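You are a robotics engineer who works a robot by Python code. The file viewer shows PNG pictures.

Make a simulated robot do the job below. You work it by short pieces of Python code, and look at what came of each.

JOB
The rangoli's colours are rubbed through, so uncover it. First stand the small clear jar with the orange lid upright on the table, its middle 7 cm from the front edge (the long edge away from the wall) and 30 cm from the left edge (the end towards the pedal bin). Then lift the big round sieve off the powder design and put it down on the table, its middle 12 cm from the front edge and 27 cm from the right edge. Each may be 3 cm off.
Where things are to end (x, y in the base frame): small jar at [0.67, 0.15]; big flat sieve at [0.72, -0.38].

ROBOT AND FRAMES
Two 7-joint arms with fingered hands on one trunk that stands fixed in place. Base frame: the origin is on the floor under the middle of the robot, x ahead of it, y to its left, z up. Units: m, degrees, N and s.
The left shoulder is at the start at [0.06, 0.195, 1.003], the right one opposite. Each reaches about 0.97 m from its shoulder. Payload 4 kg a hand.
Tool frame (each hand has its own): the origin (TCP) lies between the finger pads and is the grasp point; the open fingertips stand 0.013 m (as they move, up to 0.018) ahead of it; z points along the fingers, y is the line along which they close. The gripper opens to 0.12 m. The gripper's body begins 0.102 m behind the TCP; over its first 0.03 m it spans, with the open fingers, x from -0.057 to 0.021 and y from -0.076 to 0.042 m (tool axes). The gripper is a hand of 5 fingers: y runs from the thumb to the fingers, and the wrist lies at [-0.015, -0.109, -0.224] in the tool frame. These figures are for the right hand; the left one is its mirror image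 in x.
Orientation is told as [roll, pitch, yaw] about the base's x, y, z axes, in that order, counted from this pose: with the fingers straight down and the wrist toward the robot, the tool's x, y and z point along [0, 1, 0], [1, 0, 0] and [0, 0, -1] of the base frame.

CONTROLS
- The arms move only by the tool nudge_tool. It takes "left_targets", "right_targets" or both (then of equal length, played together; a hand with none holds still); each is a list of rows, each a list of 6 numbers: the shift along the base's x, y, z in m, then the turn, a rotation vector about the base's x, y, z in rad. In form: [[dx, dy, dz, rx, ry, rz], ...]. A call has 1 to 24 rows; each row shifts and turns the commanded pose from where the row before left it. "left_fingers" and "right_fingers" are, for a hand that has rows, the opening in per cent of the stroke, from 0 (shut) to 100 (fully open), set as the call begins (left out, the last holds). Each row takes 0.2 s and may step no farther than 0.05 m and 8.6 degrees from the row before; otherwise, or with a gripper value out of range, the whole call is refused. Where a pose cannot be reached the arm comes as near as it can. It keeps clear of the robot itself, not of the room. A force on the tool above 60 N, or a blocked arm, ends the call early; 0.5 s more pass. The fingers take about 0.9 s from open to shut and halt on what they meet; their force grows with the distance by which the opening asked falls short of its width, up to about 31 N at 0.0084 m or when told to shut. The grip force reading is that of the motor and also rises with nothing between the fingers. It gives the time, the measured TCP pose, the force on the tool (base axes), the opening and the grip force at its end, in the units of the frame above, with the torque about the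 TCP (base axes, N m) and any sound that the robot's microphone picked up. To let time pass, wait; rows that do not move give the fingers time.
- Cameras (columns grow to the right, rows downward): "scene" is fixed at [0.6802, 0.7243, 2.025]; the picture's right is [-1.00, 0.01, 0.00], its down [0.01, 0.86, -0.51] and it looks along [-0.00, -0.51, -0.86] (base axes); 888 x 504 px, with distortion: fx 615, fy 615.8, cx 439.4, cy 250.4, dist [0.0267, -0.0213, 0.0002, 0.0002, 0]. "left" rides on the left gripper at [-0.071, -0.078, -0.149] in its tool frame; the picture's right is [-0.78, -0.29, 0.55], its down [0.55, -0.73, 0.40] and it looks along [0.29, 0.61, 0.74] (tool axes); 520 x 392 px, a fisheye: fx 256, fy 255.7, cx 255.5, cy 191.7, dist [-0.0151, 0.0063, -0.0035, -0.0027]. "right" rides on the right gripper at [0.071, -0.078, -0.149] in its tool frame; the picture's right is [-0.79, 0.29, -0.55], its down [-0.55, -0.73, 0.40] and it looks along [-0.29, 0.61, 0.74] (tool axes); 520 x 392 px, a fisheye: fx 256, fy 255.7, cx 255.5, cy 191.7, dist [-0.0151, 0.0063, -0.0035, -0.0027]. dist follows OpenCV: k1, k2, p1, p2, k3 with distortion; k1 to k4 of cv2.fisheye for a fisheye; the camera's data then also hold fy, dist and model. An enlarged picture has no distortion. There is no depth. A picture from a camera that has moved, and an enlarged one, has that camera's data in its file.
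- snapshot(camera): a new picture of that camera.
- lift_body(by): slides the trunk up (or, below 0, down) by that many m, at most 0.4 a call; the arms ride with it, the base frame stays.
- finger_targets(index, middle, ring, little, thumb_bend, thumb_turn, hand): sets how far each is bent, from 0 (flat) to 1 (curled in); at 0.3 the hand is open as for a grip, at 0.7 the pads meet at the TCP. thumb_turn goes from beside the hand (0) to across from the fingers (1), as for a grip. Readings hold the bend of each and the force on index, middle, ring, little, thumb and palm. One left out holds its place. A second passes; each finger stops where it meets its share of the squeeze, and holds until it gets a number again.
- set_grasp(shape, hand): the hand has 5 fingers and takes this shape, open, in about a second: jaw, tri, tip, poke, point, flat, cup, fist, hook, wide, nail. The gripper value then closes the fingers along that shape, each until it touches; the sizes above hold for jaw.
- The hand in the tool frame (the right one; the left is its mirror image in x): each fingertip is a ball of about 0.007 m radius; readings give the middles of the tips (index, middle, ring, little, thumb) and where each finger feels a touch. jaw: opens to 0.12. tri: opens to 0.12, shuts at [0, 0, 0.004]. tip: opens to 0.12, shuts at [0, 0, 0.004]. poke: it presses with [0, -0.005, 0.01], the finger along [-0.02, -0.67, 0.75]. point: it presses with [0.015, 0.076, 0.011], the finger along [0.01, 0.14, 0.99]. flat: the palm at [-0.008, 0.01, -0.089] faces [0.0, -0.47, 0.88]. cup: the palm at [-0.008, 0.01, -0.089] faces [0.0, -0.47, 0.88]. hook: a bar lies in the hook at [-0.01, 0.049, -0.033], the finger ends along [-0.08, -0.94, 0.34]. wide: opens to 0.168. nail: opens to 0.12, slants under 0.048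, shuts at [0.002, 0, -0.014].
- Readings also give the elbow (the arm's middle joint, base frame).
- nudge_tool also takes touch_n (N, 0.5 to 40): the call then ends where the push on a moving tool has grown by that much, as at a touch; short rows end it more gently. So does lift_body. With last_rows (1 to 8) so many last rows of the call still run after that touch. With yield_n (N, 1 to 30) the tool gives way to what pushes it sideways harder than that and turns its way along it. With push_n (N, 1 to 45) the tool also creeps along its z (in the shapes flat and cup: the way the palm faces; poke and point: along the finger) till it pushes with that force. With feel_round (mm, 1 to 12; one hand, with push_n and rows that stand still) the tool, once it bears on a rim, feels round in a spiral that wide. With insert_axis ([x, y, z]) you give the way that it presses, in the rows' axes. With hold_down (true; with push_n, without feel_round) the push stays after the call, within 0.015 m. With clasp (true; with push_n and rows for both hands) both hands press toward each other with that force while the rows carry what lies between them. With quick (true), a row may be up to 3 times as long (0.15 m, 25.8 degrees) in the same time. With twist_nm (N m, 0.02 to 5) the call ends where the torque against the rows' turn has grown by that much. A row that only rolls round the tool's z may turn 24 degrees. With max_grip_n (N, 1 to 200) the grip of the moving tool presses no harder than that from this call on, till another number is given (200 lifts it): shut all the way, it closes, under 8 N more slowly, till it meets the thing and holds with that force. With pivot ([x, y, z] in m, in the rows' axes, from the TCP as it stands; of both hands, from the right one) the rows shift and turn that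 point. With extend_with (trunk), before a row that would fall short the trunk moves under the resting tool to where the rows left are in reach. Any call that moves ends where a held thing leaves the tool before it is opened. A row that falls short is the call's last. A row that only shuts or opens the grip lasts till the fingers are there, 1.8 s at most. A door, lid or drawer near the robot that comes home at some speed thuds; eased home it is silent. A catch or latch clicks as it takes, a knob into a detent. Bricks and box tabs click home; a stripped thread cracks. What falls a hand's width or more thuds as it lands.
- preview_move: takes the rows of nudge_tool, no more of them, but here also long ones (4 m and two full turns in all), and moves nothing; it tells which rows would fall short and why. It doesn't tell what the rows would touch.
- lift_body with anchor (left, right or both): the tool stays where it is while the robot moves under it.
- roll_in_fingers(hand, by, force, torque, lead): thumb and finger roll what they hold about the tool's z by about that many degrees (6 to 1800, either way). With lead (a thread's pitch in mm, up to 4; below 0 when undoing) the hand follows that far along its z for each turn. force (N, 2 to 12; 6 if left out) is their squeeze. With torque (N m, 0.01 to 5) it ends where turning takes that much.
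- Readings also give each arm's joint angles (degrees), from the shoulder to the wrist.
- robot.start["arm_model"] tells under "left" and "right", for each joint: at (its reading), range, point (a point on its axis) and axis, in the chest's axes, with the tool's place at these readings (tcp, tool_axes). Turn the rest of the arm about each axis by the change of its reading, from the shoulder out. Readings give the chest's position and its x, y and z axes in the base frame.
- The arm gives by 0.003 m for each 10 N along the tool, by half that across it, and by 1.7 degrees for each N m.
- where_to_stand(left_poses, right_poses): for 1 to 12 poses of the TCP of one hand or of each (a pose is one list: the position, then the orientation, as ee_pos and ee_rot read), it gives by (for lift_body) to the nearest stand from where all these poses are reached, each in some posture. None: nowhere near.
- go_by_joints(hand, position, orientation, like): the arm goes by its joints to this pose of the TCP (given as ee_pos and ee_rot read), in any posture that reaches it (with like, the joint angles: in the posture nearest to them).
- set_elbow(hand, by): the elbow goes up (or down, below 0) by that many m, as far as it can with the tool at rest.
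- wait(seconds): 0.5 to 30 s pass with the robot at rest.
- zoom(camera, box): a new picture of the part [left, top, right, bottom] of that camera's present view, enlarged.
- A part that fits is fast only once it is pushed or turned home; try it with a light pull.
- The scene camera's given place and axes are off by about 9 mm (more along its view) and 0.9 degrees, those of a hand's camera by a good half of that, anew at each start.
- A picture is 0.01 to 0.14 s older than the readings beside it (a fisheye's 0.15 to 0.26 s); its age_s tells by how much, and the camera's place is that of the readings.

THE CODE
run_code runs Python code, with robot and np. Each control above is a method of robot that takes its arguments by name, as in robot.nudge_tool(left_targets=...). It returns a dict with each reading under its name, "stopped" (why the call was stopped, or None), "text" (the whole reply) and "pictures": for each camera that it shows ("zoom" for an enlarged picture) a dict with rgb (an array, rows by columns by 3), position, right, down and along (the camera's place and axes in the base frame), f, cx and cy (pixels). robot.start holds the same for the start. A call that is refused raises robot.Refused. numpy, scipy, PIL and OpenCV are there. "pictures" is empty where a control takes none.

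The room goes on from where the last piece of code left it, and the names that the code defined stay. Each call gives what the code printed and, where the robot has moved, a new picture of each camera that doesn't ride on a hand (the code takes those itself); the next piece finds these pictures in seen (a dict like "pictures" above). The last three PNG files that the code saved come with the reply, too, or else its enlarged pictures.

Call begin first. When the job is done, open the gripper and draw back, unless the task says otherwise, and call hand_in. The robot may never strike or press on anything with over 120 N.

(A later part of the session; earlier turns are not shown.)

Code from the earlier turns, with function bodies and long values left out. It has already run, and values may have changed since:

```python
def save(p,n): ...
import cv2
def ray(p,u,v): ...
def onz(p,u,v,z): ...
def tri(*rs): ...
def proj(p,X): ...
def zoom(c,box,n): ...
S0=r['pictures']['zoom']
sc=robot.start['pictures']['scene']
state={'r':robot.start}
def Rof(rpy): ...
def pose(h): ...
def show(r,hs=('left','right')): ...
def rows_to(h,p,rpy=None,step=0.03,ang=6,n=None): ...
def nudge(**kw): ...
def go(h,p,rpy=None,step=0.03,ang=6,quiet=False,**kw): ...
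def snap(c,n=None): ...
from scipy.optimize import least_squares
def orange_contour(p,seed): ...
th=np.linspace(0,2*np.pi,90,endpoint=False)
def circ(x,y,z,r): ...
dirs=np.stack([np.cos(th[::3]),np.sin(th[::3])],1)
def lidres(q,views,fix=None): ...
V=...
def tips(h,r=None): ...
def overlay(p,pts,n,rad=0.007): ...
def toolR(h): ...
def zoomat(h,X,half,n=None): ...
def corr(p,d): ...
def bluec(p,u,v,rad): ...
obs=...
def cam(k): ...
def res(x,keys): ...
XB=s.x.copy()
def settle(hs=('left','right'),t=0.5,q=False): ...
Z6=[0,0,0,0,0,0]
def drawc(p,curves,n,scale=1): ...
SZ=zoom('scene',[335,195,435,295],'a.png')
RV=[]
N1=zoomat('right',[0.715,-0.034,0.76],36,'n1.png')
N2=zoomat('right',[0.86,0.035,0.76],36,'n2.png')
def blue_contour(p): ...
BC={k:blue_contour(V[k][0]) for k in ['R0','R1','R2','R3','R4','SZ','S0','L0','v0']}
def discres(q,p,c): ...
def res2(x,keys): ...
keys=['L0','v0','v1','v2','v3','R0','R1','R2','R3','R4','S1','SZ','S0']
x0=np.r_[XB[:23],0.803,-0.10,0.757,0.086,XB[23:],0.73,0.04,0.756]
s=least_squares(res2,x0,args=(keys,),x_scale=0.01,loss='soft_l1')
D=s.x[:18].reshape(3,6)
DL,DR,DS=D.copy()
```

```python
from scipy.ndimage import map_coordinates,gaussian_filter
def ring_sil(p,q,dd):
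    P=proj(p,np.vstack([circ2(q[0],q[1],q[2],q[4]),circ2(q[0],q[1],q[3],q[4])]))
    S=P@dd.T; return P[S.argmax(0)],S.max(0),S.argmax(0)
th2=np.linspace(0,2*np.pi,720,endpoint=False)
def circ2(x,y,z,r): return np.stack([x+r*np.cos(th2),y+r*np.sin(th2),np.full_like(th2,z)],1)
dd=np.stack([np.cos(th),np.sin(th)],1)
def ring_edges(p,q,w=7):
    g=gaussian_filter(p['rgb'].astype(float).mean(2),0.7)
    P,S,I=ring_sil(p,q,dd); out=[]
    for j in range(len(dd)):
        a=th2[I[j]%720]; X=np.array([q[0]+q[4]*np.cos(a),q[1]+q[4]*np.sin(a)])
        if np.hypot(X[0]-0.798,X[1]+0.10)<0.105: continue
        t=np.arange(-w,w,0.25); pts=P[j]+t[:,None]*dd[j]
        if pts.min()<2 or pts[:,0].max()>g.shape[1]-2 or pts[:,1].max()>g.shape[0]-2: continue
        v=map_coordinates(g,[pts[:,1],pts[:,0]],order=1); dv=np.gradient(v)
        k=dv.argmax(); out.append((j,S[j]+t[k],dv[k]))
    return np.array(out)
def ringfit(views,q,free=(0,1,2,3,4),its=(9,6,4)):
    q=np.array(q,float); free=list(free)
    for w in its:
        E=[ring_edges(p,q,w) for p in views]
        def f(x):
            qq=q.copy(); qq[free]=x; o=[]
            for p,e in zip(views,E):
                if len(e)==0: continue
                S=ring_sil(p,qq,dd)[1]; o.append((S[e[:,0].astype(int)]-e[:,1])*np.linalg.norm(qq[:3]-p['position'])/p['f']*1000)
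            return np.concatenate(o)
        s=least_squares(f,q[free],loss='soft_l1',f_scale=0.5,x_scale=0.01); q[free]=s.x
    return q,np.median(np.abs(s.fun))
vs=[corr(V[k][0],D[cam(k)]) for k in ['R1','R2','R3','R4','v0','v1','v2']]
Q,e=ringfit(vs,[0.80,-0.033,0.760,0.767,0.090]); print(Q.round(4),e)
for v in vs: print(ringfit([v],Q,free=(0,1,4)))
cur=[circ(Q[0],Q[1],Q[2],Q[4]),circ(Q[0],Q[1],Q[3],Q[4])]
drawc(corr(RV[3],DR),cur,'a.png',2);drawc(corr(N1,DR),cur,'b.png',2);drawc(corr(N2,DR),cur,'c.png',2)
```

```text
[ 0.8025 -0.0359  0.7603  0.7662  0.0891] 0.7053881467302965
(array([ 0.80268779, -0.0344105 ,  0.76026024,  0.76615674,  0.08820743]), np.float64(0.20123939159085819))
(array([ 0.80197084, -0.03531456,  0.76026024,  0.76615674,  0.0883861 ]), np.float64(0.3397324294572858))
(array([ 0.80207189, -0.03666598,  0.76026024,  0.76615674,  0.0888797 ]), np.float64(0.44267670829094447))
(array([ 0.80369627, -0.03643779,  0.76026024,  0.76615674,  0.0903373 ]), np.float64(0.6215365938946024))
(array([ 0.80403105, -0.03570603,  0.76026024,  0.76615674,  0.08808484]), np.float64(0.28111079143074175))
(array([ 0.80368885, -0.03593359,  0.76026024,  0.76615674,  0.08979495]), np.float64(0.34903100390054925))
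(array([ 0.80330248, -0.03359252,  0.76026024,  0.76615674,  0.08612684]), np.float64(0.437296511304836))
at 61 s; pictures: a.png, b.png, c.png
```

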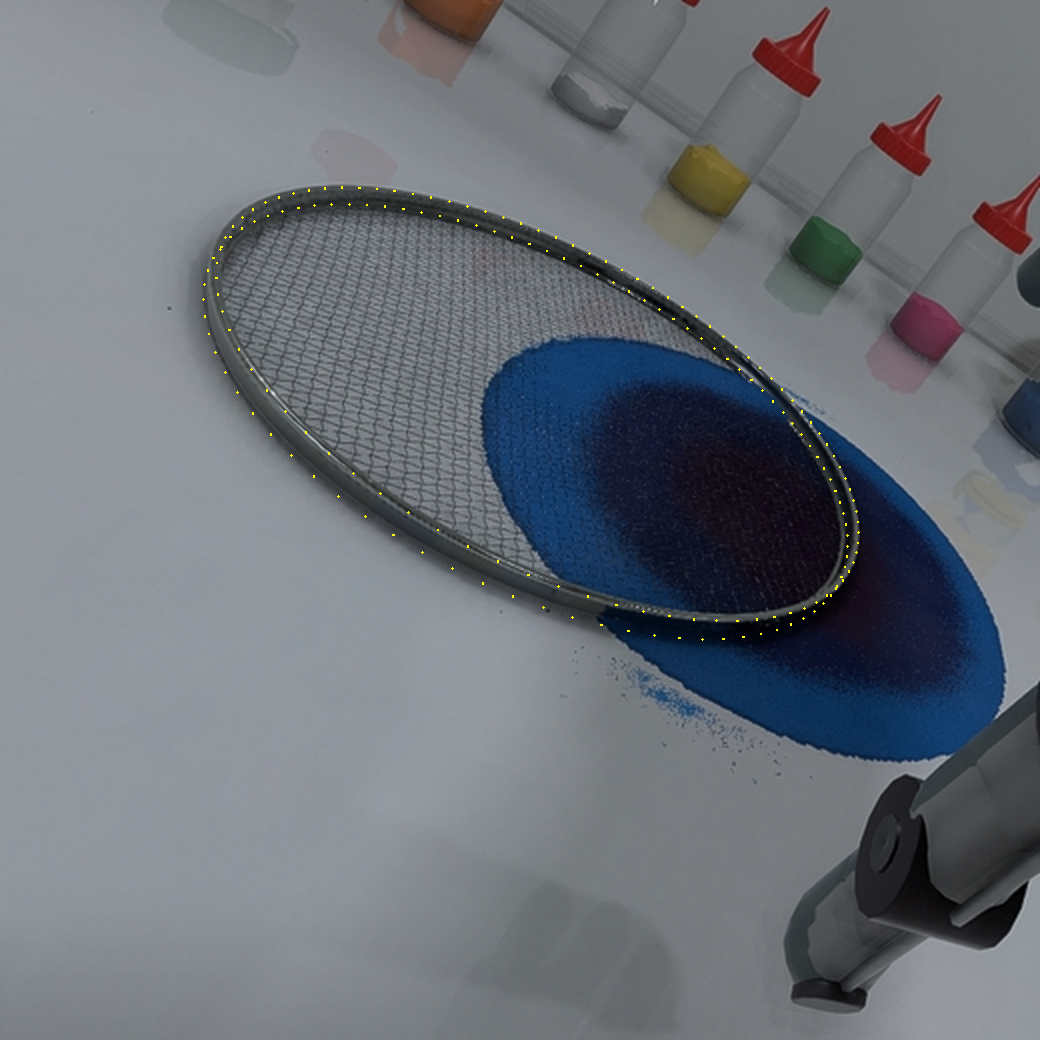

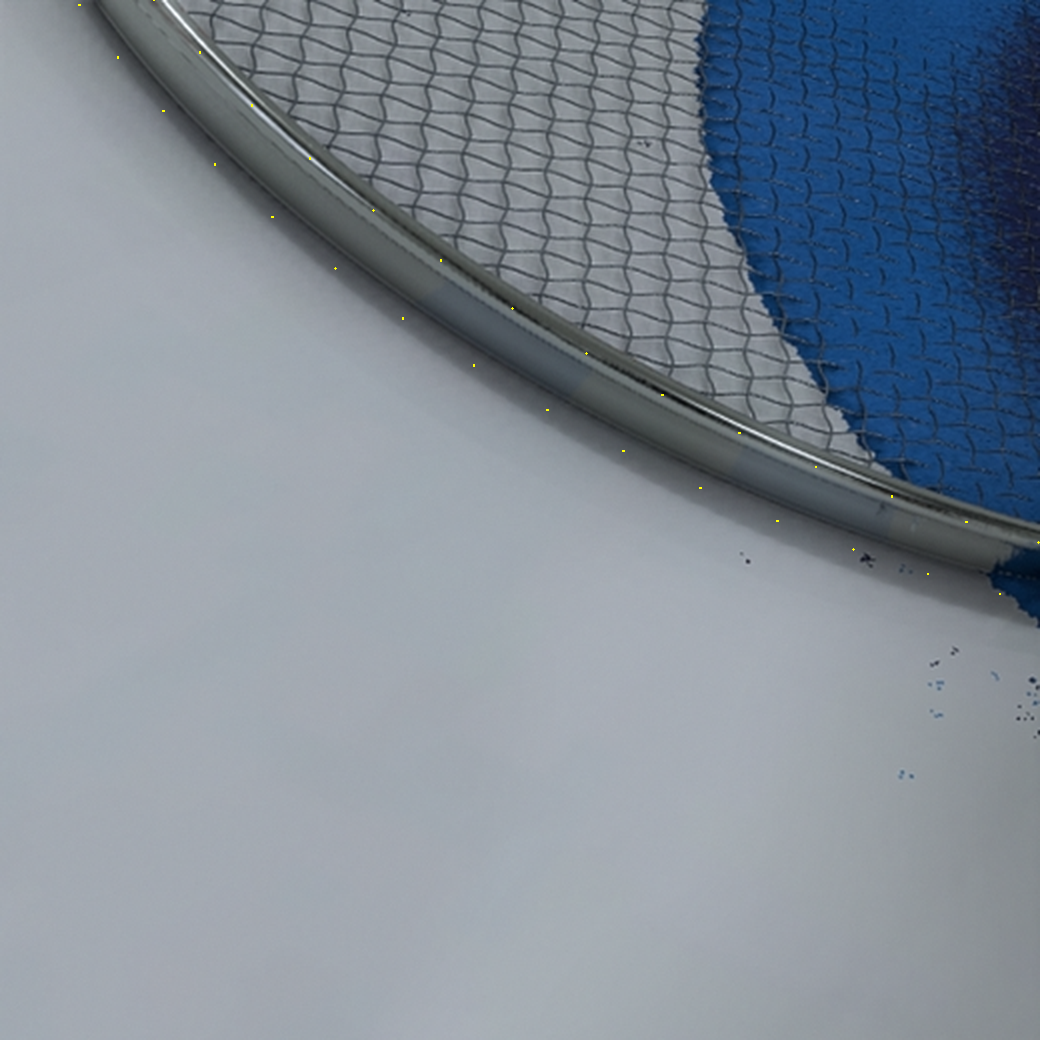

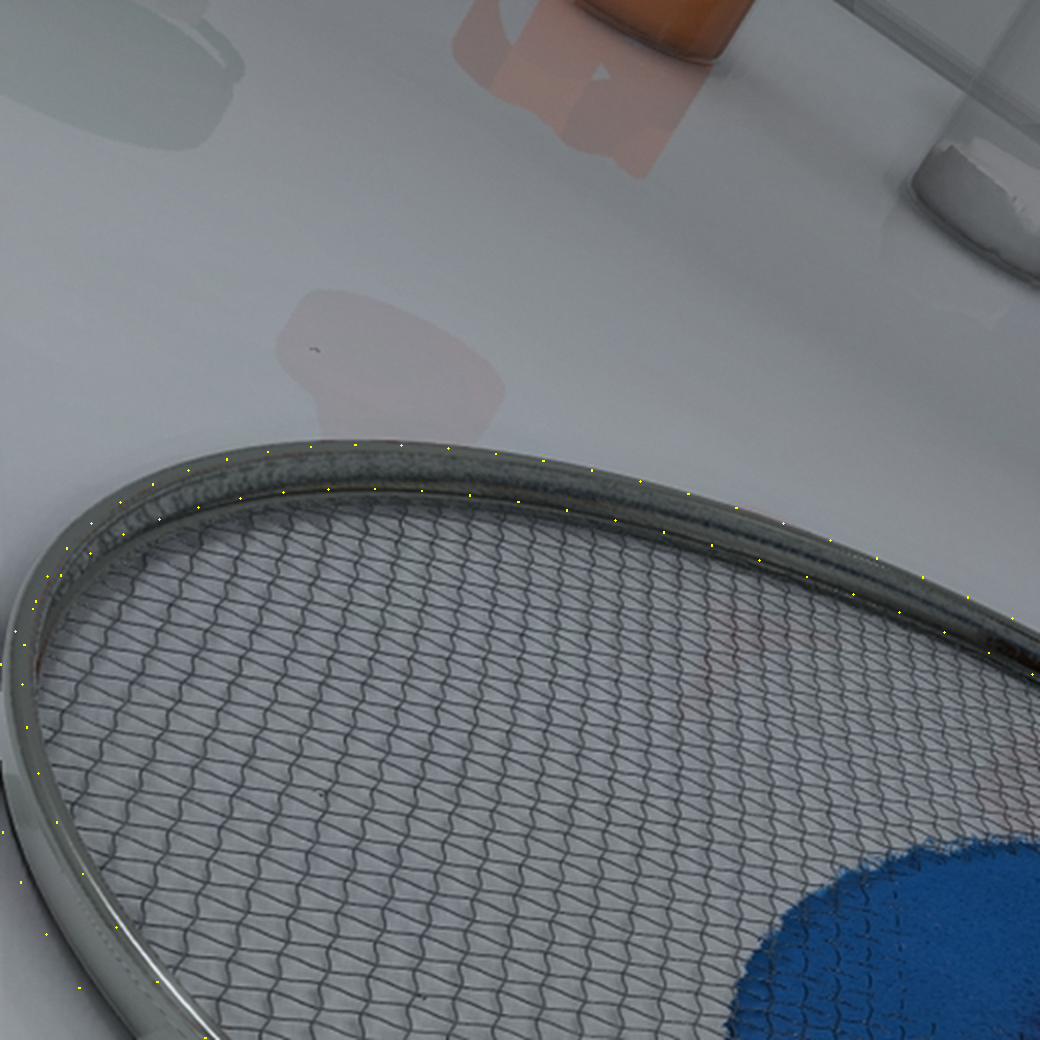

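```python
go('right',[0.66,-0.2,0.95],[0,-10,0],quiet=True)
print(robot.preview_move(right_targets=rows_to('right',[0.68,-0.18,1.05],[59,0,0],n=4))['text'])
go('right',[0.68,-0.18,1.05],[59,0,0],quiet=True)
r=robot.set_grasp(shape='nail',hand='right'); state['r']=r
for i,f in enumerate([40,15,0]):
    nudge(right_targets=[Z6]*5,right_fingers=f); r=settle(['right'])
    print(f,r['right_fingertips'],r['right_bend'])
    c=proj(corr(sc,DS),pose('right')[0]+np.array([0,-0.025,0.015]))[0]
    zoom('scene',[int(c[0]-45),int(c[1]-42),int(c[0]+45),int(c[1]+42)],f'v{i}.png')
```

```text
every row is in reach
right fingertips at the last pose, as now bent (base frame): [[0.749, -0.173, 1.054], [0.748, -0.181, 1.039], [0.749, -0.194, 1.027], [0.75, -0.217, 1.024], [0.615, -0.178, 1.051]]
t 69.6 stopped None
  right [0.6812, -0.1816, 1.0522] [59.2, 0.4, -0.1] F [0.1, 0.0, 0.0] T [0.0, -0.02, 0.01] gap 0.0481 gf 0.1 ff [0.1, 0.0, 0.0, 0.0, 0.1, 0.0]
40 [[-0.0002, 0.0308, -0.013], [-0.0094, -0.007, -0.0564], [-0.0239, -0.0097, -0.066], [-0.0374, -0.0098, -0.0736], [0.0, -0.0321, -0.0139]] [0.61, 0.93, 0.95, 0.96, 0.43, 1.0]
t 72.1 stopped None
  right [0.6812, -0.1816, 1.0522] [59.2, 0.4, -0.1] F [-0.8, 0.5, -0.5] T [-0.01, -0.03, 0.03] gap 0.0189 gf 0.1 ff [0.0, 0.0, 0.0, 0.0, 0.0, 0.1]
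15 [[0.0007, 0.0156, -0.0127], [-0.008, -0.0075, -0.0554], [-0.0239, -0.0097, -0.066], [-0.0374, -0.0098, -0.0736], [0.0011, -0.0178, -0.0152]] [0.72, 0.93, 0.95, 0.96, 0.53, 1.0]
t 75.3 stopped None
  right [0.6812, -0.1816, 1.0522] [59.2, 0.4, -0.1] F [0.1, -0.8, -0.9] T [-0.02, -0.01, 0.03] gap 0.0 gf 31.3 ff [0.0, 0.0, 0.0, 0.0, 0.0, 0.0]
0 [[0.0037, 0.0014, -0.014], [-0.0075, -0.0048, -0.0698], [-0.0235, -0.0064, -0.0784], [-0.0375, -0.0066, -0.0847], [0.0017, -0.0063, -0.0152]] [0.75, 1.0, 1.0, 1.0, 0.58, 1.0]
at 75 s; pictures: scene, v0.png, v1.png, v2.png
```

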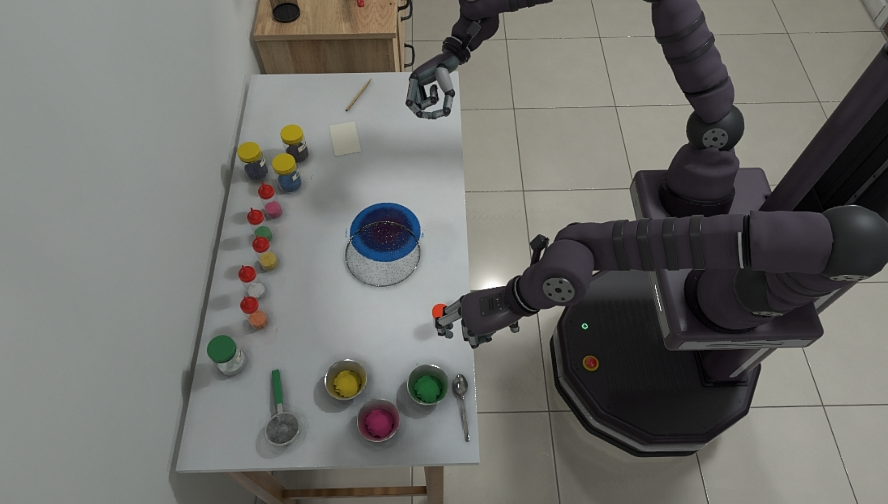

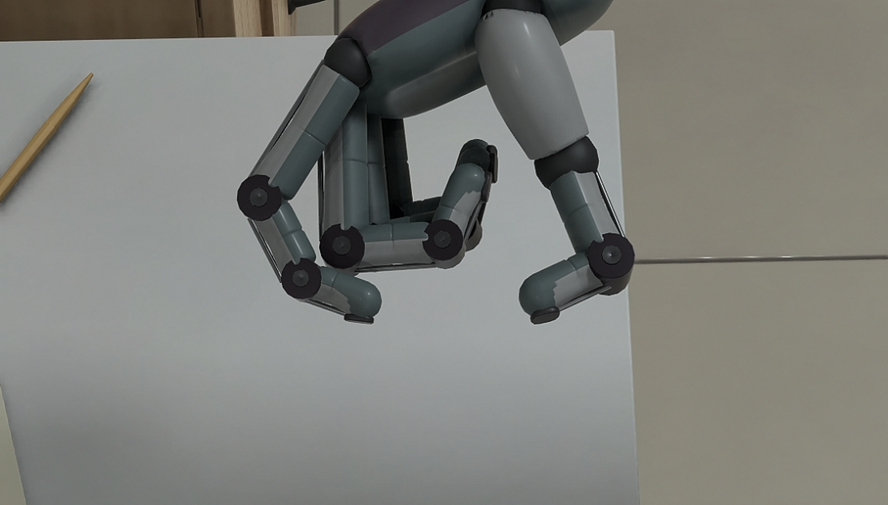

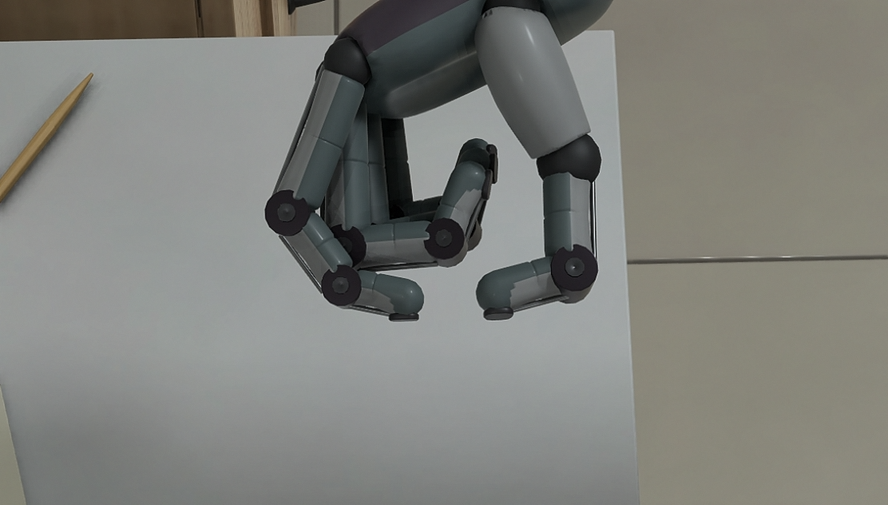

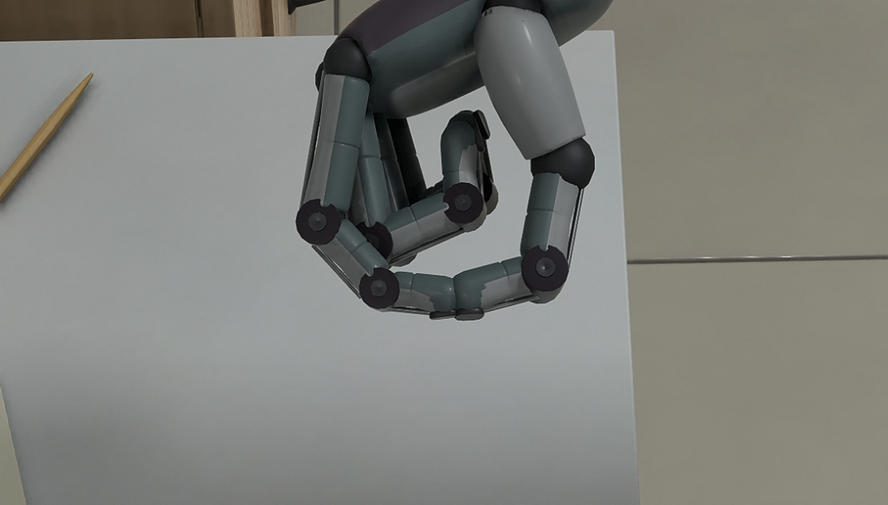

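```python
nudge(right_targets=[Z6]*5,right_fingers=12); r=settle(['right']); print(r['right_fingertips'])
go('right',[0.68,-0.2,0.90],[0,0,-8],quiet=True); settle(['right'])
go('right',[0.68,-0.2,0.775],[0,0,-8],step=0.02,quiet=True); settle(['right'])
r=nudge(right_targets=[[0,0,-0.0012,0,0,0]]*22,touch_n=1.5); show(r,['right'])
r=settle(['right']); print(r['right_mean force'],r['right_fingertips'],tips('right').round(4))
z=zoomat('right',pose('right')[0]+[0,0,0.01],40,'a.png')
```

```text
t 77.5 stopped None
  right [0.6812, -0.1816, 1.0522] [59.2, 0.4, -0.1] F [0.5, -0.5, 0.3] T [-0.02, 0.0, -0.04] gap 0.015 gf 0.1 ff [0.0, 0.0, 0.0, 0.0, 0.0, 0.0]
[[0.0006, 0.0144, -0.0129], [-0.0076, -0.0077, -0.0565], [-0.0239, -0.0097, -0.0655], [-0.037, -0.0112, -0.0735], [0.002, -0.0152, -0.0142]]
t 80.6 stopped None
  right [0.6805, -0.1968, 0.8971] [-0.1, -0.3, -7.9] F [-0.2, -0.2, -0.2] T [-0.03, 0.0, 0.0] gap 0.015 gf 0.0 ff [0.0, 0.1, 0.0, 0.0, 0.0, 0.0]
t 83.0 stopped None
  right [0.6817, -0.2015, 0.7768] [-0.2, 0.3, -7.9] F [-0.1, 0.2, 0.5] T [-0.03, 0.03, 0.04] gap 0.015 gf 0.1 ff [0.1, 0.1, 0.0, 0.1, 0.1, 0.0]
t 88.0 stopped stopped in row 22 (right hand): the force on the tool changed by as much as was asked; the commanded pose now lies on the row's line, as far along as the tool got
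  right [0.6812, -0.2013, 0.7545] [-0.1, 0.3, -7.9] F [1.0, 0.0, 1.9] T [0.0, 0.0, -0.05] gap 0.0144 gf 0.0 ff [1.5, 0.1, 0.0, 0.1, 0.0, 0.0]
   right_touch [[0.0048, 0.0104, -0.0059], None, None, None, None]
t 88.5 stopped None
  right [0.6813, -0.2012, 0.7547] [-0.1, 0.3, -7.9] F [0.1, -0.6, 2.1] T [0.02, 0.02, 0.02] gap 0.014 gf 0.0 ff [1.7, 0.0, 0.1, 0.0, 0.0, 0.0]
   right_touch [[0.0046, 0.0098, -0.0061], None, None, None, None]
[0.61, -0.18, 1.91] [[0.002, 0.014, -0.0132], [-0.0076, -0.0077, -0.0565], [-0.0239, -0.0097, -0.0655], [-0.037, -0.0112, -0.0735], [0.002, -0.0152, -0.0142]] [[ 0.6955 -0.2011  0.7678]
 [ 0.6729 -0.2076  0.8113]
 [ 0.6688 -0.2235  0.8203]
 [ 0.6655 -0.2362  0.8283]
 [ 0.6666 -0.1971  0.769 ]]
at 88 s; pictures: scene, a.png
```

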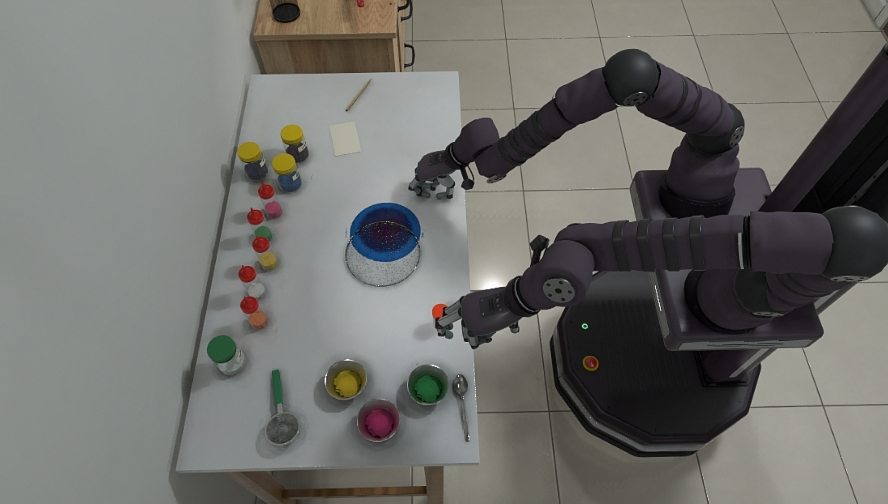

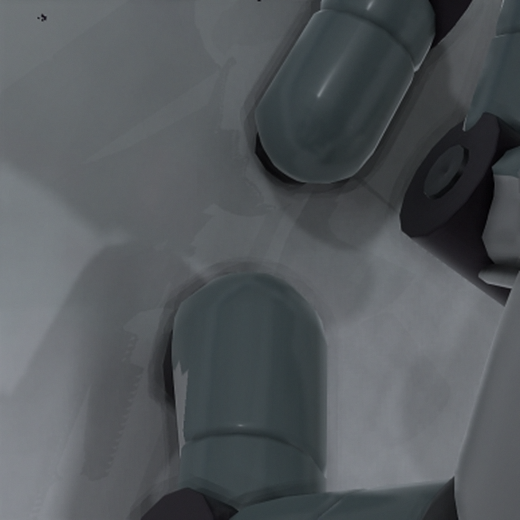

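```python
overlay(corr(z,DR),tips('right')[[0,4]],'b.png')
nudge(right_targets=[[0,0,0.005,0,0,0]]*2+[[0,0,0.015,0,0,0]]*3); settle(['right'],q=True)
C=np.array([0.8028,-0.0355]); a=np.radians(170); G=C+0.087*np.array([np.cos(a),np.sin(a)]); print(G)
ORI=[0,-4,-10]
go('right',[G[0],G[1]-0.002,0.80],ORI,step=0.02,quiet=True); settle(['right'])
go('right',[G[0],G[1]-0.002,0.772],ORI,step=0.008,quiet=True); r=settle(['right'],t=0.8); print(tips('right')[[0,4]].round(4))
H1=zoomat('right',[0.79,-0.035,0.76],120,'c.png')
H2=zoomat('right',[G[0],G[1],0.77],45,'a.png')
print(ringfit([corr(H1,DR)],Q,free=(0,1,4)))
```

```text
[ 0.71712173 -0.02039261]
t 94.1 stopped None
  right [0.7187, -0.0235, 0.8006] [0.4, -4.3, -10.2] F [0.5, 0.7, 0.2] T [-0.02, 0.0, -0.01] gap 0.0151 gf 0.0 ff [0.0, 0.0, 0.1, 0.0, 0.0, 0.0]
t 96.2 stopped None
  right [0.7154, -0.0231, 0.7741] [-0.3, -4.1, -10.1] F [-0.2, -0.1, -0.1] T [-0.03, 0.0, 0.01] gap 0.0151 gf 0.1 ff [0.1, 0.1, 0.0, 0.0, 0.0, 0.0]
[[ 0.73   -0.0236  0.7883]
 [ 0.6998 -0.0182  0.7872]]
(array([ 0.80271225, -0.0336083 ,  0.76026024,  0.76615674,  0.08640196]), np.float64(1.1368644113807136))
at 96 s; pictures: scene, b.png, c.png, a.png
```

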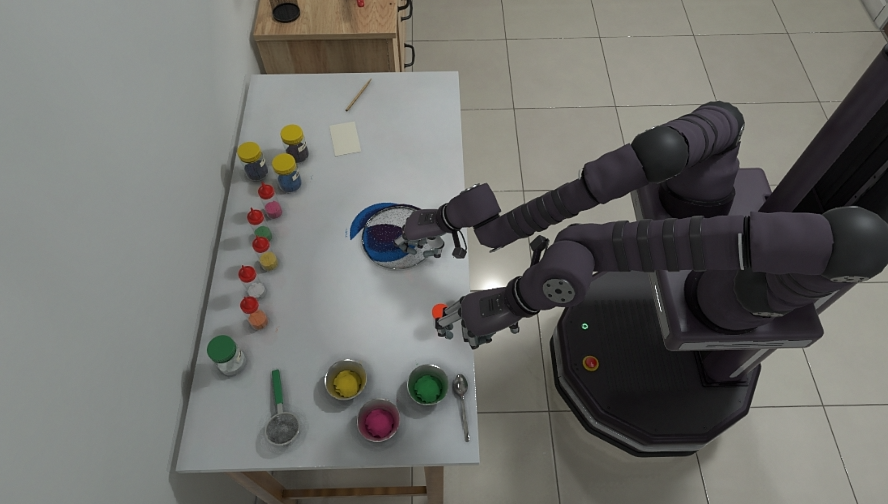

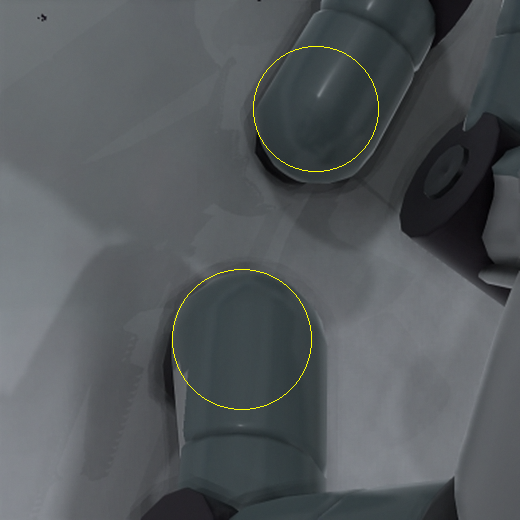

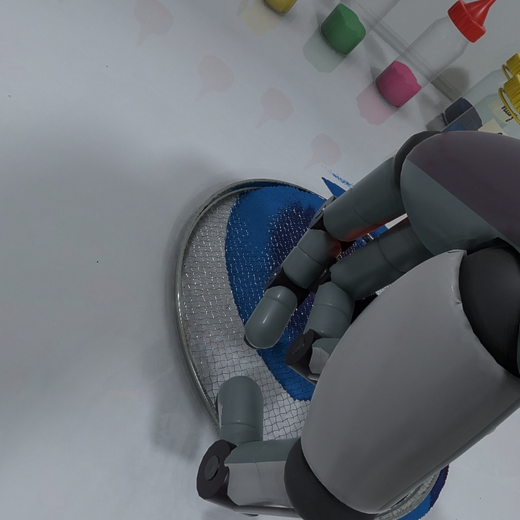

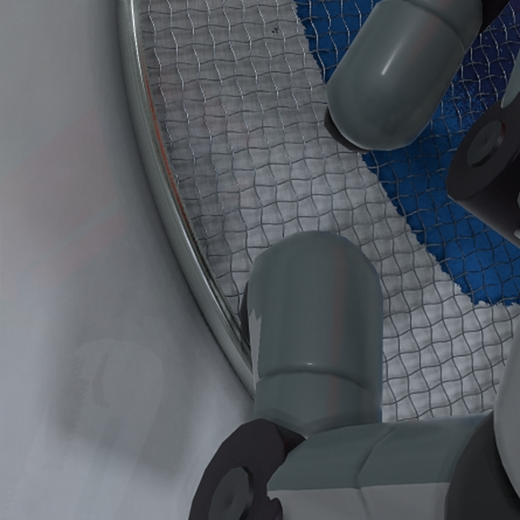

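```python
print(state['r']['text'])
SA=zoom('scene',[335,185,455,285],'a.png')
LA=zoomat('left',[0.78,-0.07,0.77],45,'b.png')
snap('right','c.png')
```

```text
t: 96.2
left_ee_pos: [0.5989, 0.2713, 1.0032]
left_ee_rot: [-0.1, 0.2, 0.0]
left_force: [-0.6, 0.3, -0.2]
left_mean force: [-0.24, 0.19, -0.15]
left_wrist_torque: [-0.04, -0.02, -0.03]
left_finger_gap: 0.1021
left_grip_force: 0.0
left_shape: tri
left_bend: [0.36, 0.36, 0.95, 0.96, 0.36, 0.98]
left_finger forces: [0.0, 0.1, 0.0, 0.0, 0.0, 0.0]
left_fingertips: [[-0.0088, 0.0574, 0.0049], [0.0086, 0.0576, 0.0044], [0.0239, -0.0101, -0.0657], [0.0377, -0.0108, -0.0734], [0.0, -0.0589, 0.0037]]
left_joint angles: [-7.8, 6.6, -2.4, 112.7, -40.9, 29.8, 29.2]
left_elbow: [0.134, 0.3042, 1.332]
right_ee_pos: [0.7154, -0.0231, 0.7741]
right_ee_rot: [-0.3, -4.1, -10.1]
right_force: [-0.2, -0.1, -0.1]
right_mean force: [-0.02, 0.32, 0.45]
right_wrist_torque: [-0.03, 0.0, 0.01]
right_finger_gap: 0.0151
right_grip_force: 0.1
right_shape: nail
right_bend: [0.72, 0.93, 0.95, 0.96, 0.54, 1.0]
right_finger forces: [0.1, 0.1, 0.0, 0.0, 0.0, 0.0]
right_fingertips: [[0.002, 0.0154, -0.0131], [-0.0079, -0.0071, -0.0551], [-0.0239, -0.0097, -0.0655], [-0.037, -0.0112, -0.0735], [0.002, -0.0152, -0.0142]]
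right_joint angles: [-54.5, 71.0, -48.2, 90.2, -3.2, 8.1, 48.0]
right_elbow: [0.2809, 0.018, 1.1788]
trunk travel left (down, up): [-0.425, 0.165]
chest position: [0.0016, 0.0013, 1.0021]
chest axes: [[1.0, 0.0, -0.002], [0.0, 1.0, -0.0011], [0.002, 0.0011, 1.0]]
at 96 s; pictures: a.png, b.png, c.png
```

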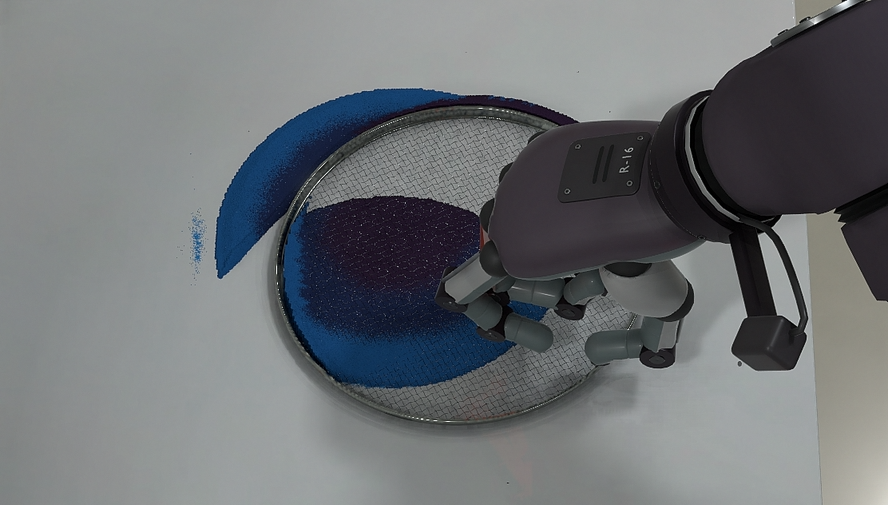

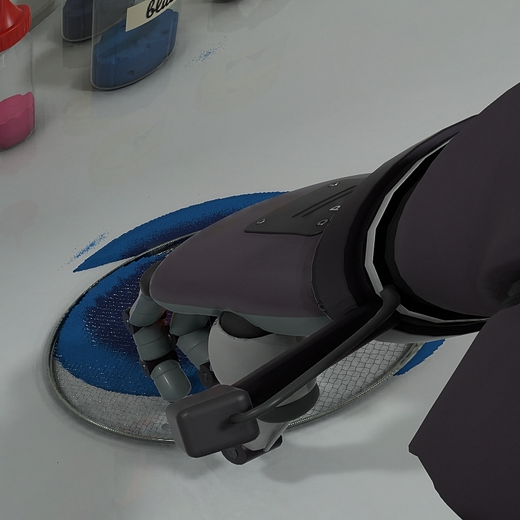

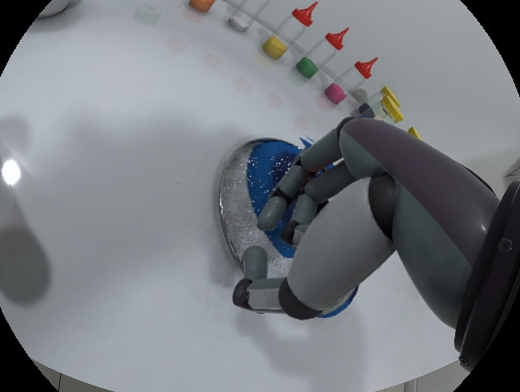

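```python
LOG=[]
def nudge(**kw):
    r=robot.nudge_tool(**kw); state['r']=r; LOG.append(r)
    if r['stopped']: print('STOP',r['stopped'])
    ex=[l for l in r['text'].split('\n') if not l.startswith(('left_','right_','t:','trunk','chest','stopped')) and 'joints allow' not in l]
    if ex: print('EXTRA',ex)
    return r
for i in range(4):
    r=nudge(right_targets=[[0,0,0.008,0,0,0]]*3); print(r['t'],r['right_ee_pos'],r['right_ee_rot'],r['right_force'],r['right_joint angles'])
settle(['right'])
SB=zoom('scene',[335,185,455,285],'a.png')
H1=zoomat('right',[0.77,-0.08,0.76],110,'c.png')
```

```text
97.3 [0.7171, -0.0226, 0.7952] [-0.3, -4.1, -10.1] [-0.3, 0.2, -1.1] [-55.0, 68.4, -48.4, 90.1, -3.9, 10.3, 47.1]
98.4 [0.7165, -0.0207, 0.8228] [-0.2, -4.1, -10.1] [0.4, 0.8, 0.8] [-56.0, 65.6, -48.8, 90.1, -4.5, 12.8, 46.1]
99.6 [0.7152, -0.0224, 0.8451] [-0.3, -4.1, -10.1] [0.3, 0.1, 0.2] [-56.7, 63.2, -49.1, 89.8, -5.1, 15.2, 45.3]
100.7 [0.7158, -0.0209, 0.8689] [-0.3, -4.1, -10.1] [-0.2, 0.3, 1.1] [-57.3, 61.0, -49.3, 88.9, -5.7, 17.8, 44.6]
t 101.2 stopped None
  right [0.7158, -0.0208, 0.869] [-0.3, -4.1, -10.1] F [1.1, 0.4, -0.1] T [0.01, -0.01, -0.01] gap 0.0151 gf 0.1 ff [0.0, 0.1, 0.1, 0.0, 0.0, 0.1]
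at 101 s; pictures: scene, a.png, c.png
```

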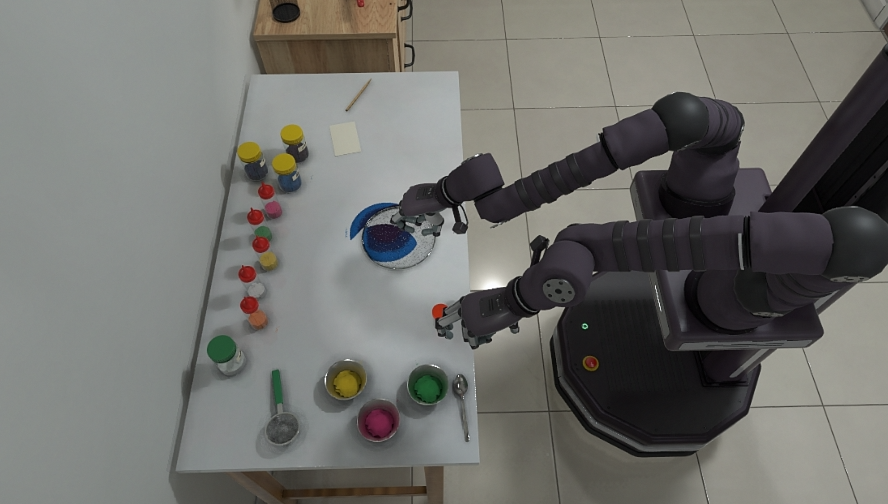

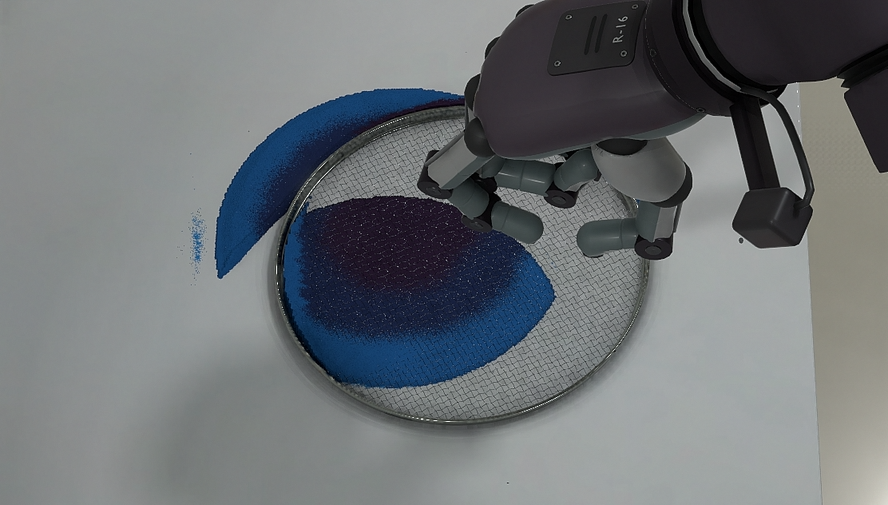

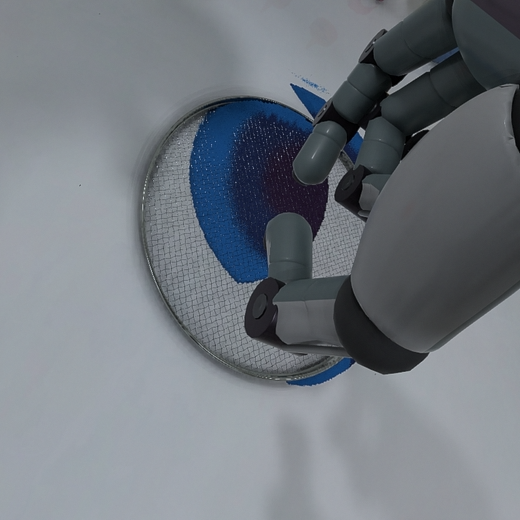

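```python
def go(h,p,rpy=None,step=0.015,ang=4,chunk=5,quiet=True,**kw):
    rows=rows_to(h,p,rpy,step,ang); p0=pose(h)[0]; acc=np.zeros(3)
    for i in range(0,len(rows),chunk):
        r=nudge(**{h+'_targets':rows[i:i+chunk]},**kw); acc+=np.sum(np.array(rows[i:i+chunk])[:,:3],0)
        err=np.array(r[h+'_ee_pos'])-p0-acc
        if not quiet or np.linalg.norm(err)>0.006: print('  ',r['t'],r[h+'_ee_pos'],r[h+'_ee_rot'],'err',err.round(4),r[h+'_force'],r[h+'_joint angles'])
        if r['stopped']: break
    return r
go('right',[0.716,-0.02,0.92],ORI,quiet=False)
go('right',[0.67,-0.19,0.92],[0,0,0],quiet=False); settle(['right'],t=0.8)
SB=zoom('scene',[335,185,455,285],'a.png')
H1=zoomat('right',[0.77,-0.09,0.76],90,'c.png')
LA=zoomat('left',[0.78,-0.09,0.76],45,'b.png')
```

```text
102.6 [0.7175, -0.022, 0.9201] [0.1, -4.2, -9.7] err [ 0.0015 -0.002   0.0001] [0.5, -0.9, -0.1] [-57.7, 55.8, -48.9, 86.5, -7.2, 23.6, 42.3]
   104.2 [0.6977, -0.0911, 0.9182] [0.1, -2.2, -5.6] err [-0.      0.0009 -0.0019] [-0.2, 0.6, -0.2] [-53.1, 45.9, -46.4, 94.7, -8.8, 19.5, 31.8]
   105.7 [0.6773, -0.1616, 0.9179] [0.2, -0.4, -1.8] err [-0.0006  0.0004 -0.0021] [-0.5, -0.2, 0.3] [-45.4, 36.4, -42.0, 100.2, -10.8, 17.7, 20.9]
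   106.7 [0.6693, -0.1881, 0.9192] [0.0, 0.3, -0.2] err [-0.0007  0.0019 -0.0008] [-0.5, 0.3, 0.2] [-41.2, 32.5, -39.4, 101.5, -11.6, 18.1, 16.1]
t 107.5 stopped None
  right [0.6691, -0.1881, 0.9196] [0.1, 0.2, -0.1] F [-0.8, -0.4, -0.4] T [0.01, -0.02, 0.0] gap 0.0151 gf 0.1 ff [0.0, 0.1, 0.0, 0.0, 0.1, 0.1]
at 108 s; pictures: scene, a.png, c.png, b.png
```

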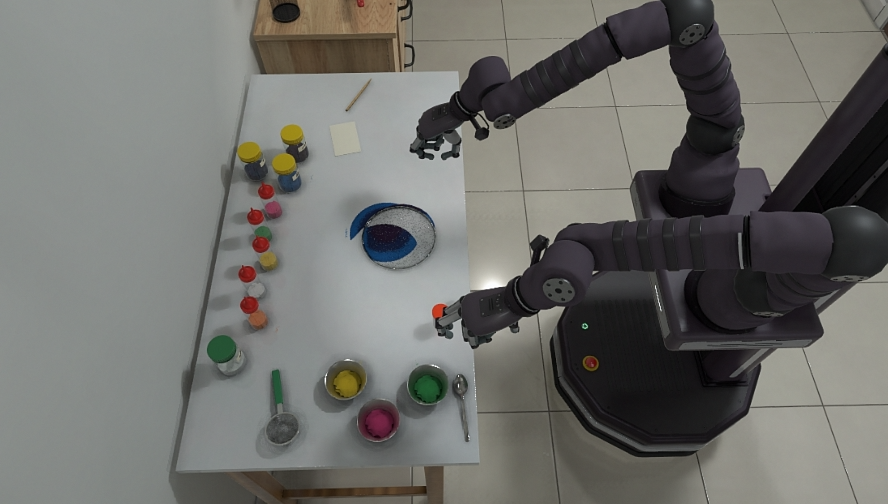

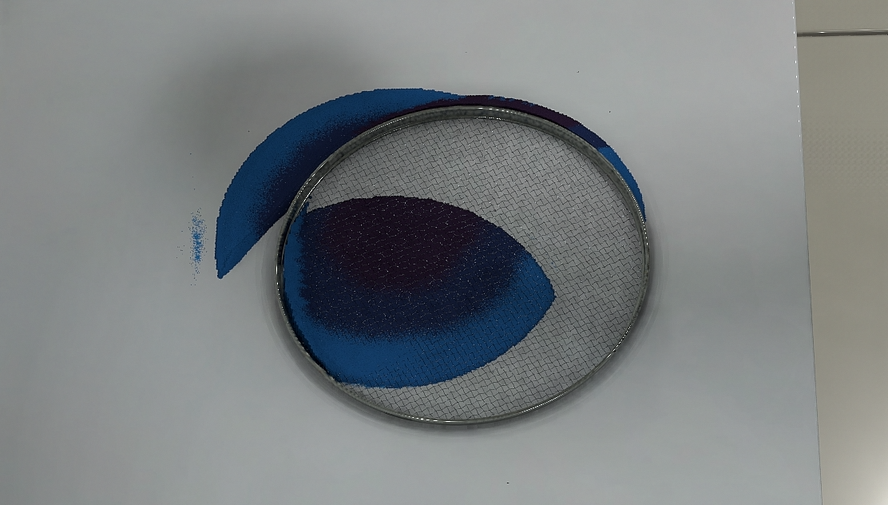

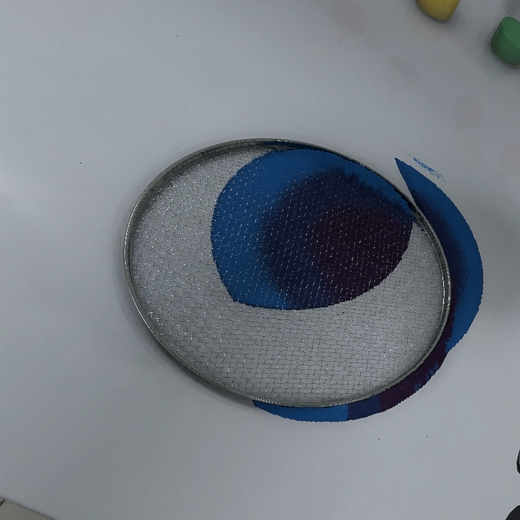

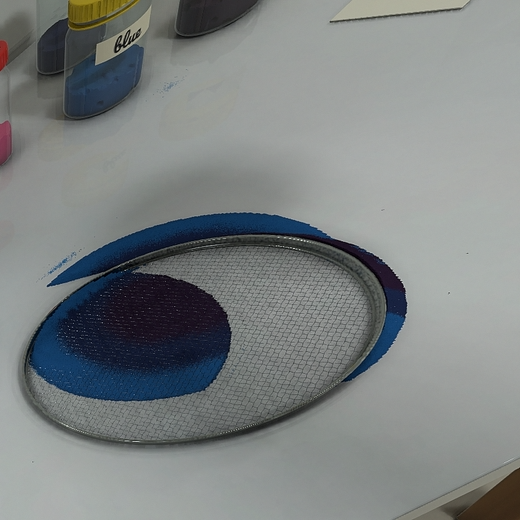

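```python
def ring_edges(p,q,w=7,arc=(75,185)):
    g=gaussian_filter(p['rgb'].astype(float).mean(2),0.7)
    P,S,I=ring_sil(p,q,dd); out=[]
    for j in range(len(dd)):
        t=np.arange(-w,w,0.25); pts=P[j]+t[:,None]*dd[j]
        a=np.degrees(th2[I[j]%720])
        if not arc[0]<=a<=arc[1]: continue
        if pts.min()<2 or pts[:,0].max()>g.shape[1]-2 or pts[:,1].max()>g.shape[0]-2: continue
        v=map_coordinates(g,[pts[:,1],pts[:,0]],order=1); dv=np.gradient(v)
        k=dv.argmax(); out.append((j,S[j]+t[k],dv[k]))
    return np.array(out)
def circfit(p,pts,z):
    P=np.array([onz(p,*uv,z) for uv in pts])
    s=least_squares(lambda q:np.hypot(P[:,0]-q[0],P[:,1]-q[1])-q[2],[P[:,0].mean(),P[:,1].mean(),0.08]); return s.x.round(4),np.abs(s.fun).max().round(4)
print(circfit(corr(SB,DS),[(279,270),(303,192),(380,126),(480,107),(570,130),(630,190),(647,260),(610,355),(540,405),(450,421),(370,400),(305,345)],0.766))
print(circfit(corr(H1,DR),[(126,250),(145,192),(200,153),(262,141),(350,161),(415,210),(450,290),(430,358),(370,396),(300,406),(220,387),(150,325)],0.766))
Q2=np.array([0.766,-0.086,0.760,0.7665,0.088])
for p,d in ((SB,DS),(H1,DR),(LA,DL)): print(ringfit([corr(p,d)],Q2,free=(0,1)))
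cur=[circ(Q2[0],Q2[1],Q2[3],Q2[4]-0.001)]
drawc(corr(H1,DR),cur,'a.png',2);drawc(corr(SB,DS),cur,'b.png',1)
```

```text
(array([ 0.7639, -0.0807,  0.0886]), np.float64(0.0012))
(array([ 0.7644, -0.0828,  0.0884]), np.float64(0.002))
(array([ 0.76412859, -0.08315554,  0.76      ,  0.7665    ,  0.088     ]), np.float64(0.3741463567228116))
(array([ 0.76577228, -0.08091881,  0.76      ,  0.7665    ,  0.088     ]), np.float64(0.8755821403470445))
(array([ 0.76111444, -0.08274361,  0.76      ,  0.7665    ,  0.088     ]), np.float64(0.5915917953709938))
at 108 s; pictures: a.png, b.png
```

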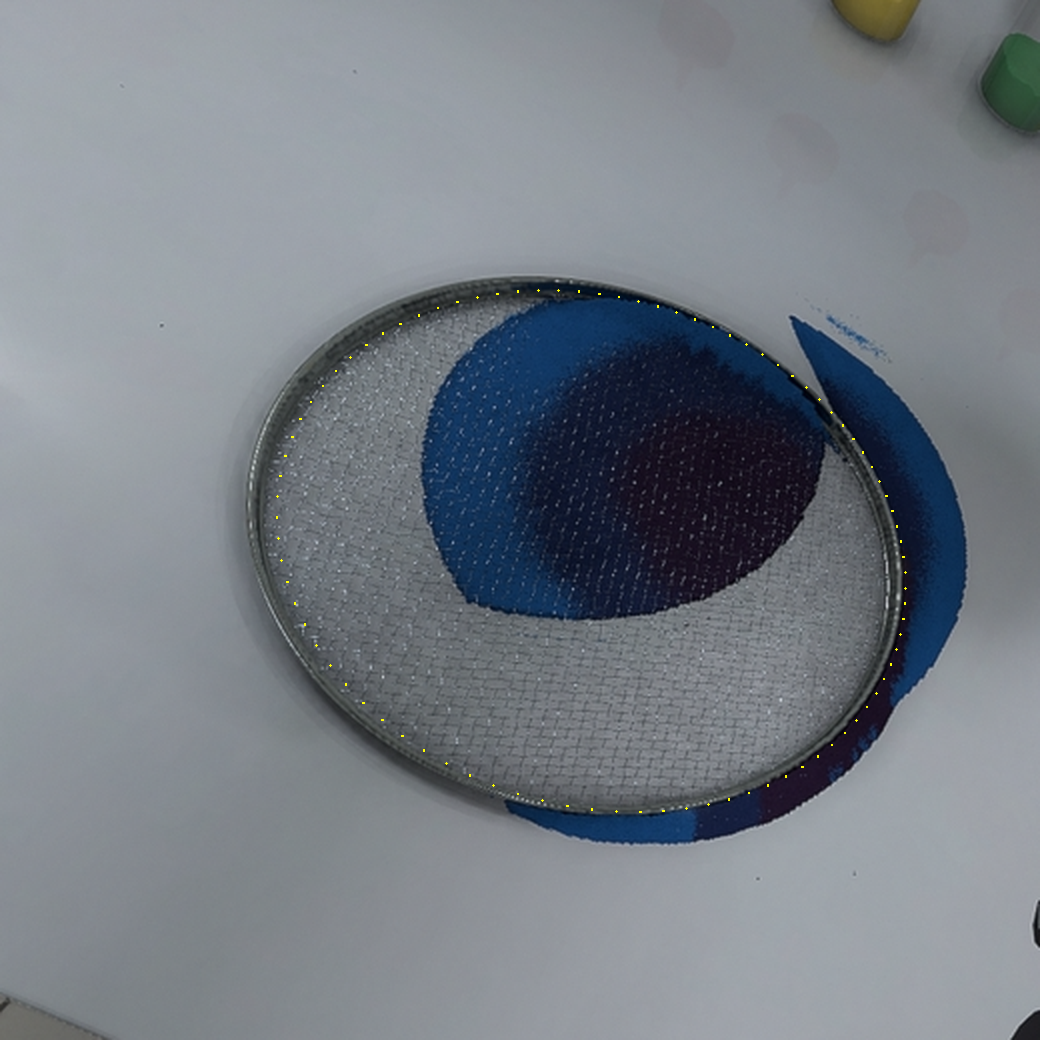

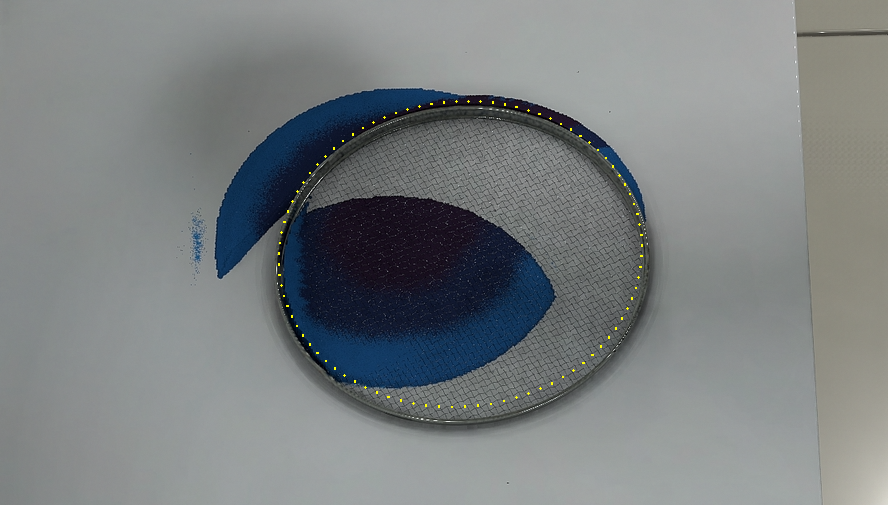

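```python
r=robot.lift_body(by=-0.08,anchor='both'); state['r']=r; show(r); print(r['right_joint angles'],r['right_elbow'],r['chest position'])
settle(q=True)
C=np.array([0.7643,-0.0815]); a=np.radians(165); G=C+0.0882*np.array([np.cos(a),np.sin(a)]); print(G)
ORI=[0,-4,-15]
go('right',[G[0],G[1]-0.002,0.90],ORI,quiet=False); settle(['right'],q=True)
go('right',[G[0],G[1]-0.002,0.81],ORI,step=0.01,chunk=3,quiet=False); settle(['right'],t=0.8)
H1=zoomat('right',[0.75,-0.07,0.76],120,'c.png')
SC=zoom('scene',[335,185,455,285],'a.png')
```

```text
t 109.2 stopped None
  left [0.5996, 0.2706, 1.0051] [-0.1, 0.2, 0.0] F [-0.6, -0.7, 0.3] T [0.03, 0.0, 0.05] gap 0.1021 gf 0.1 ff [0.1, 0.0, 0.0, 0.0, 0.1, 0.0]
  right [0.669, -0.1889, 0.92] [0.1, 0.2, -0.1] F [0.1, 0.5, -0.4] T [0.0, -0.05, -0.01] gap 0.0151 gf 0.1 ff [0.0, 0.0, 0.0, 0.0, 0.1, 0.0]
[-43.3, 26.6, -38.4, 95.7, -15.2, 29.6, 17.3] [0.2098, -0.1976, 1.2444] [0.0019, 0.002, 0.9238]
[ 0.67910534 -0.05867216]
   111.3 [0.6733, -0.1182, 0.9094] [0.0, -1.9, -8.3] err [-0.0013 -0.0004  0.0007] [0.3, 0.3, 0.5] [-57.6, 36.5, -49.2, 97.4, -16.9, 26.5, 36.6]
   112.7 [0.6776, -0.0623, 0.8984] [-0.1, -4.0, -14.9] err [-0.0015 -0.0016 -0.0016] [0.8, -0.1, 0.4] [-64.6, 46.4, -54.0, 95.0, -15.0, 27.7, 49.2]
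   114.3 [0.678, -0.0588, 0.8691] [-0.1, -4.0, -14.9] err [-0.0001  0.0029  0.0002] [0.3, -0.2, -0.3] [-64.1, 49.1, -53.9, 96.7, -14.2, 24.1, 50.4]
   115.4 [0.6799, -0.0584, 0.8416] [-0.1, -4.0, -14.9] err [0.0013 0.0028 0.0021] [-0.8, 0.5, 0.4] [-63.1, 52.0, -53.6, 98.1, -13.3, 20.3, 51.4]
   116.5 [0.6801, -0.0588, 0.8108] [0.0, -4.1, -14.9] err [0.001  0.0019 0.0008] [0.7, 0.3, 0.4] [-62.4, 55.2, -53.3, 99.6, -12.2, 16.4, 52.5]
t 117.3 stopped None
  right [0.6803, -0.059, 0.8108] [-0.1, -4.1, -14.9] F [-0.2, -0.5, -0.2] T [0.03, -0.02, -0.02] gap 0.0151 gf 0.1 ff [0.0, 0.0, 0.1, 0.0, 0.1, 0.0]
at 117 s; pictures: scene, c.png, a.png
```

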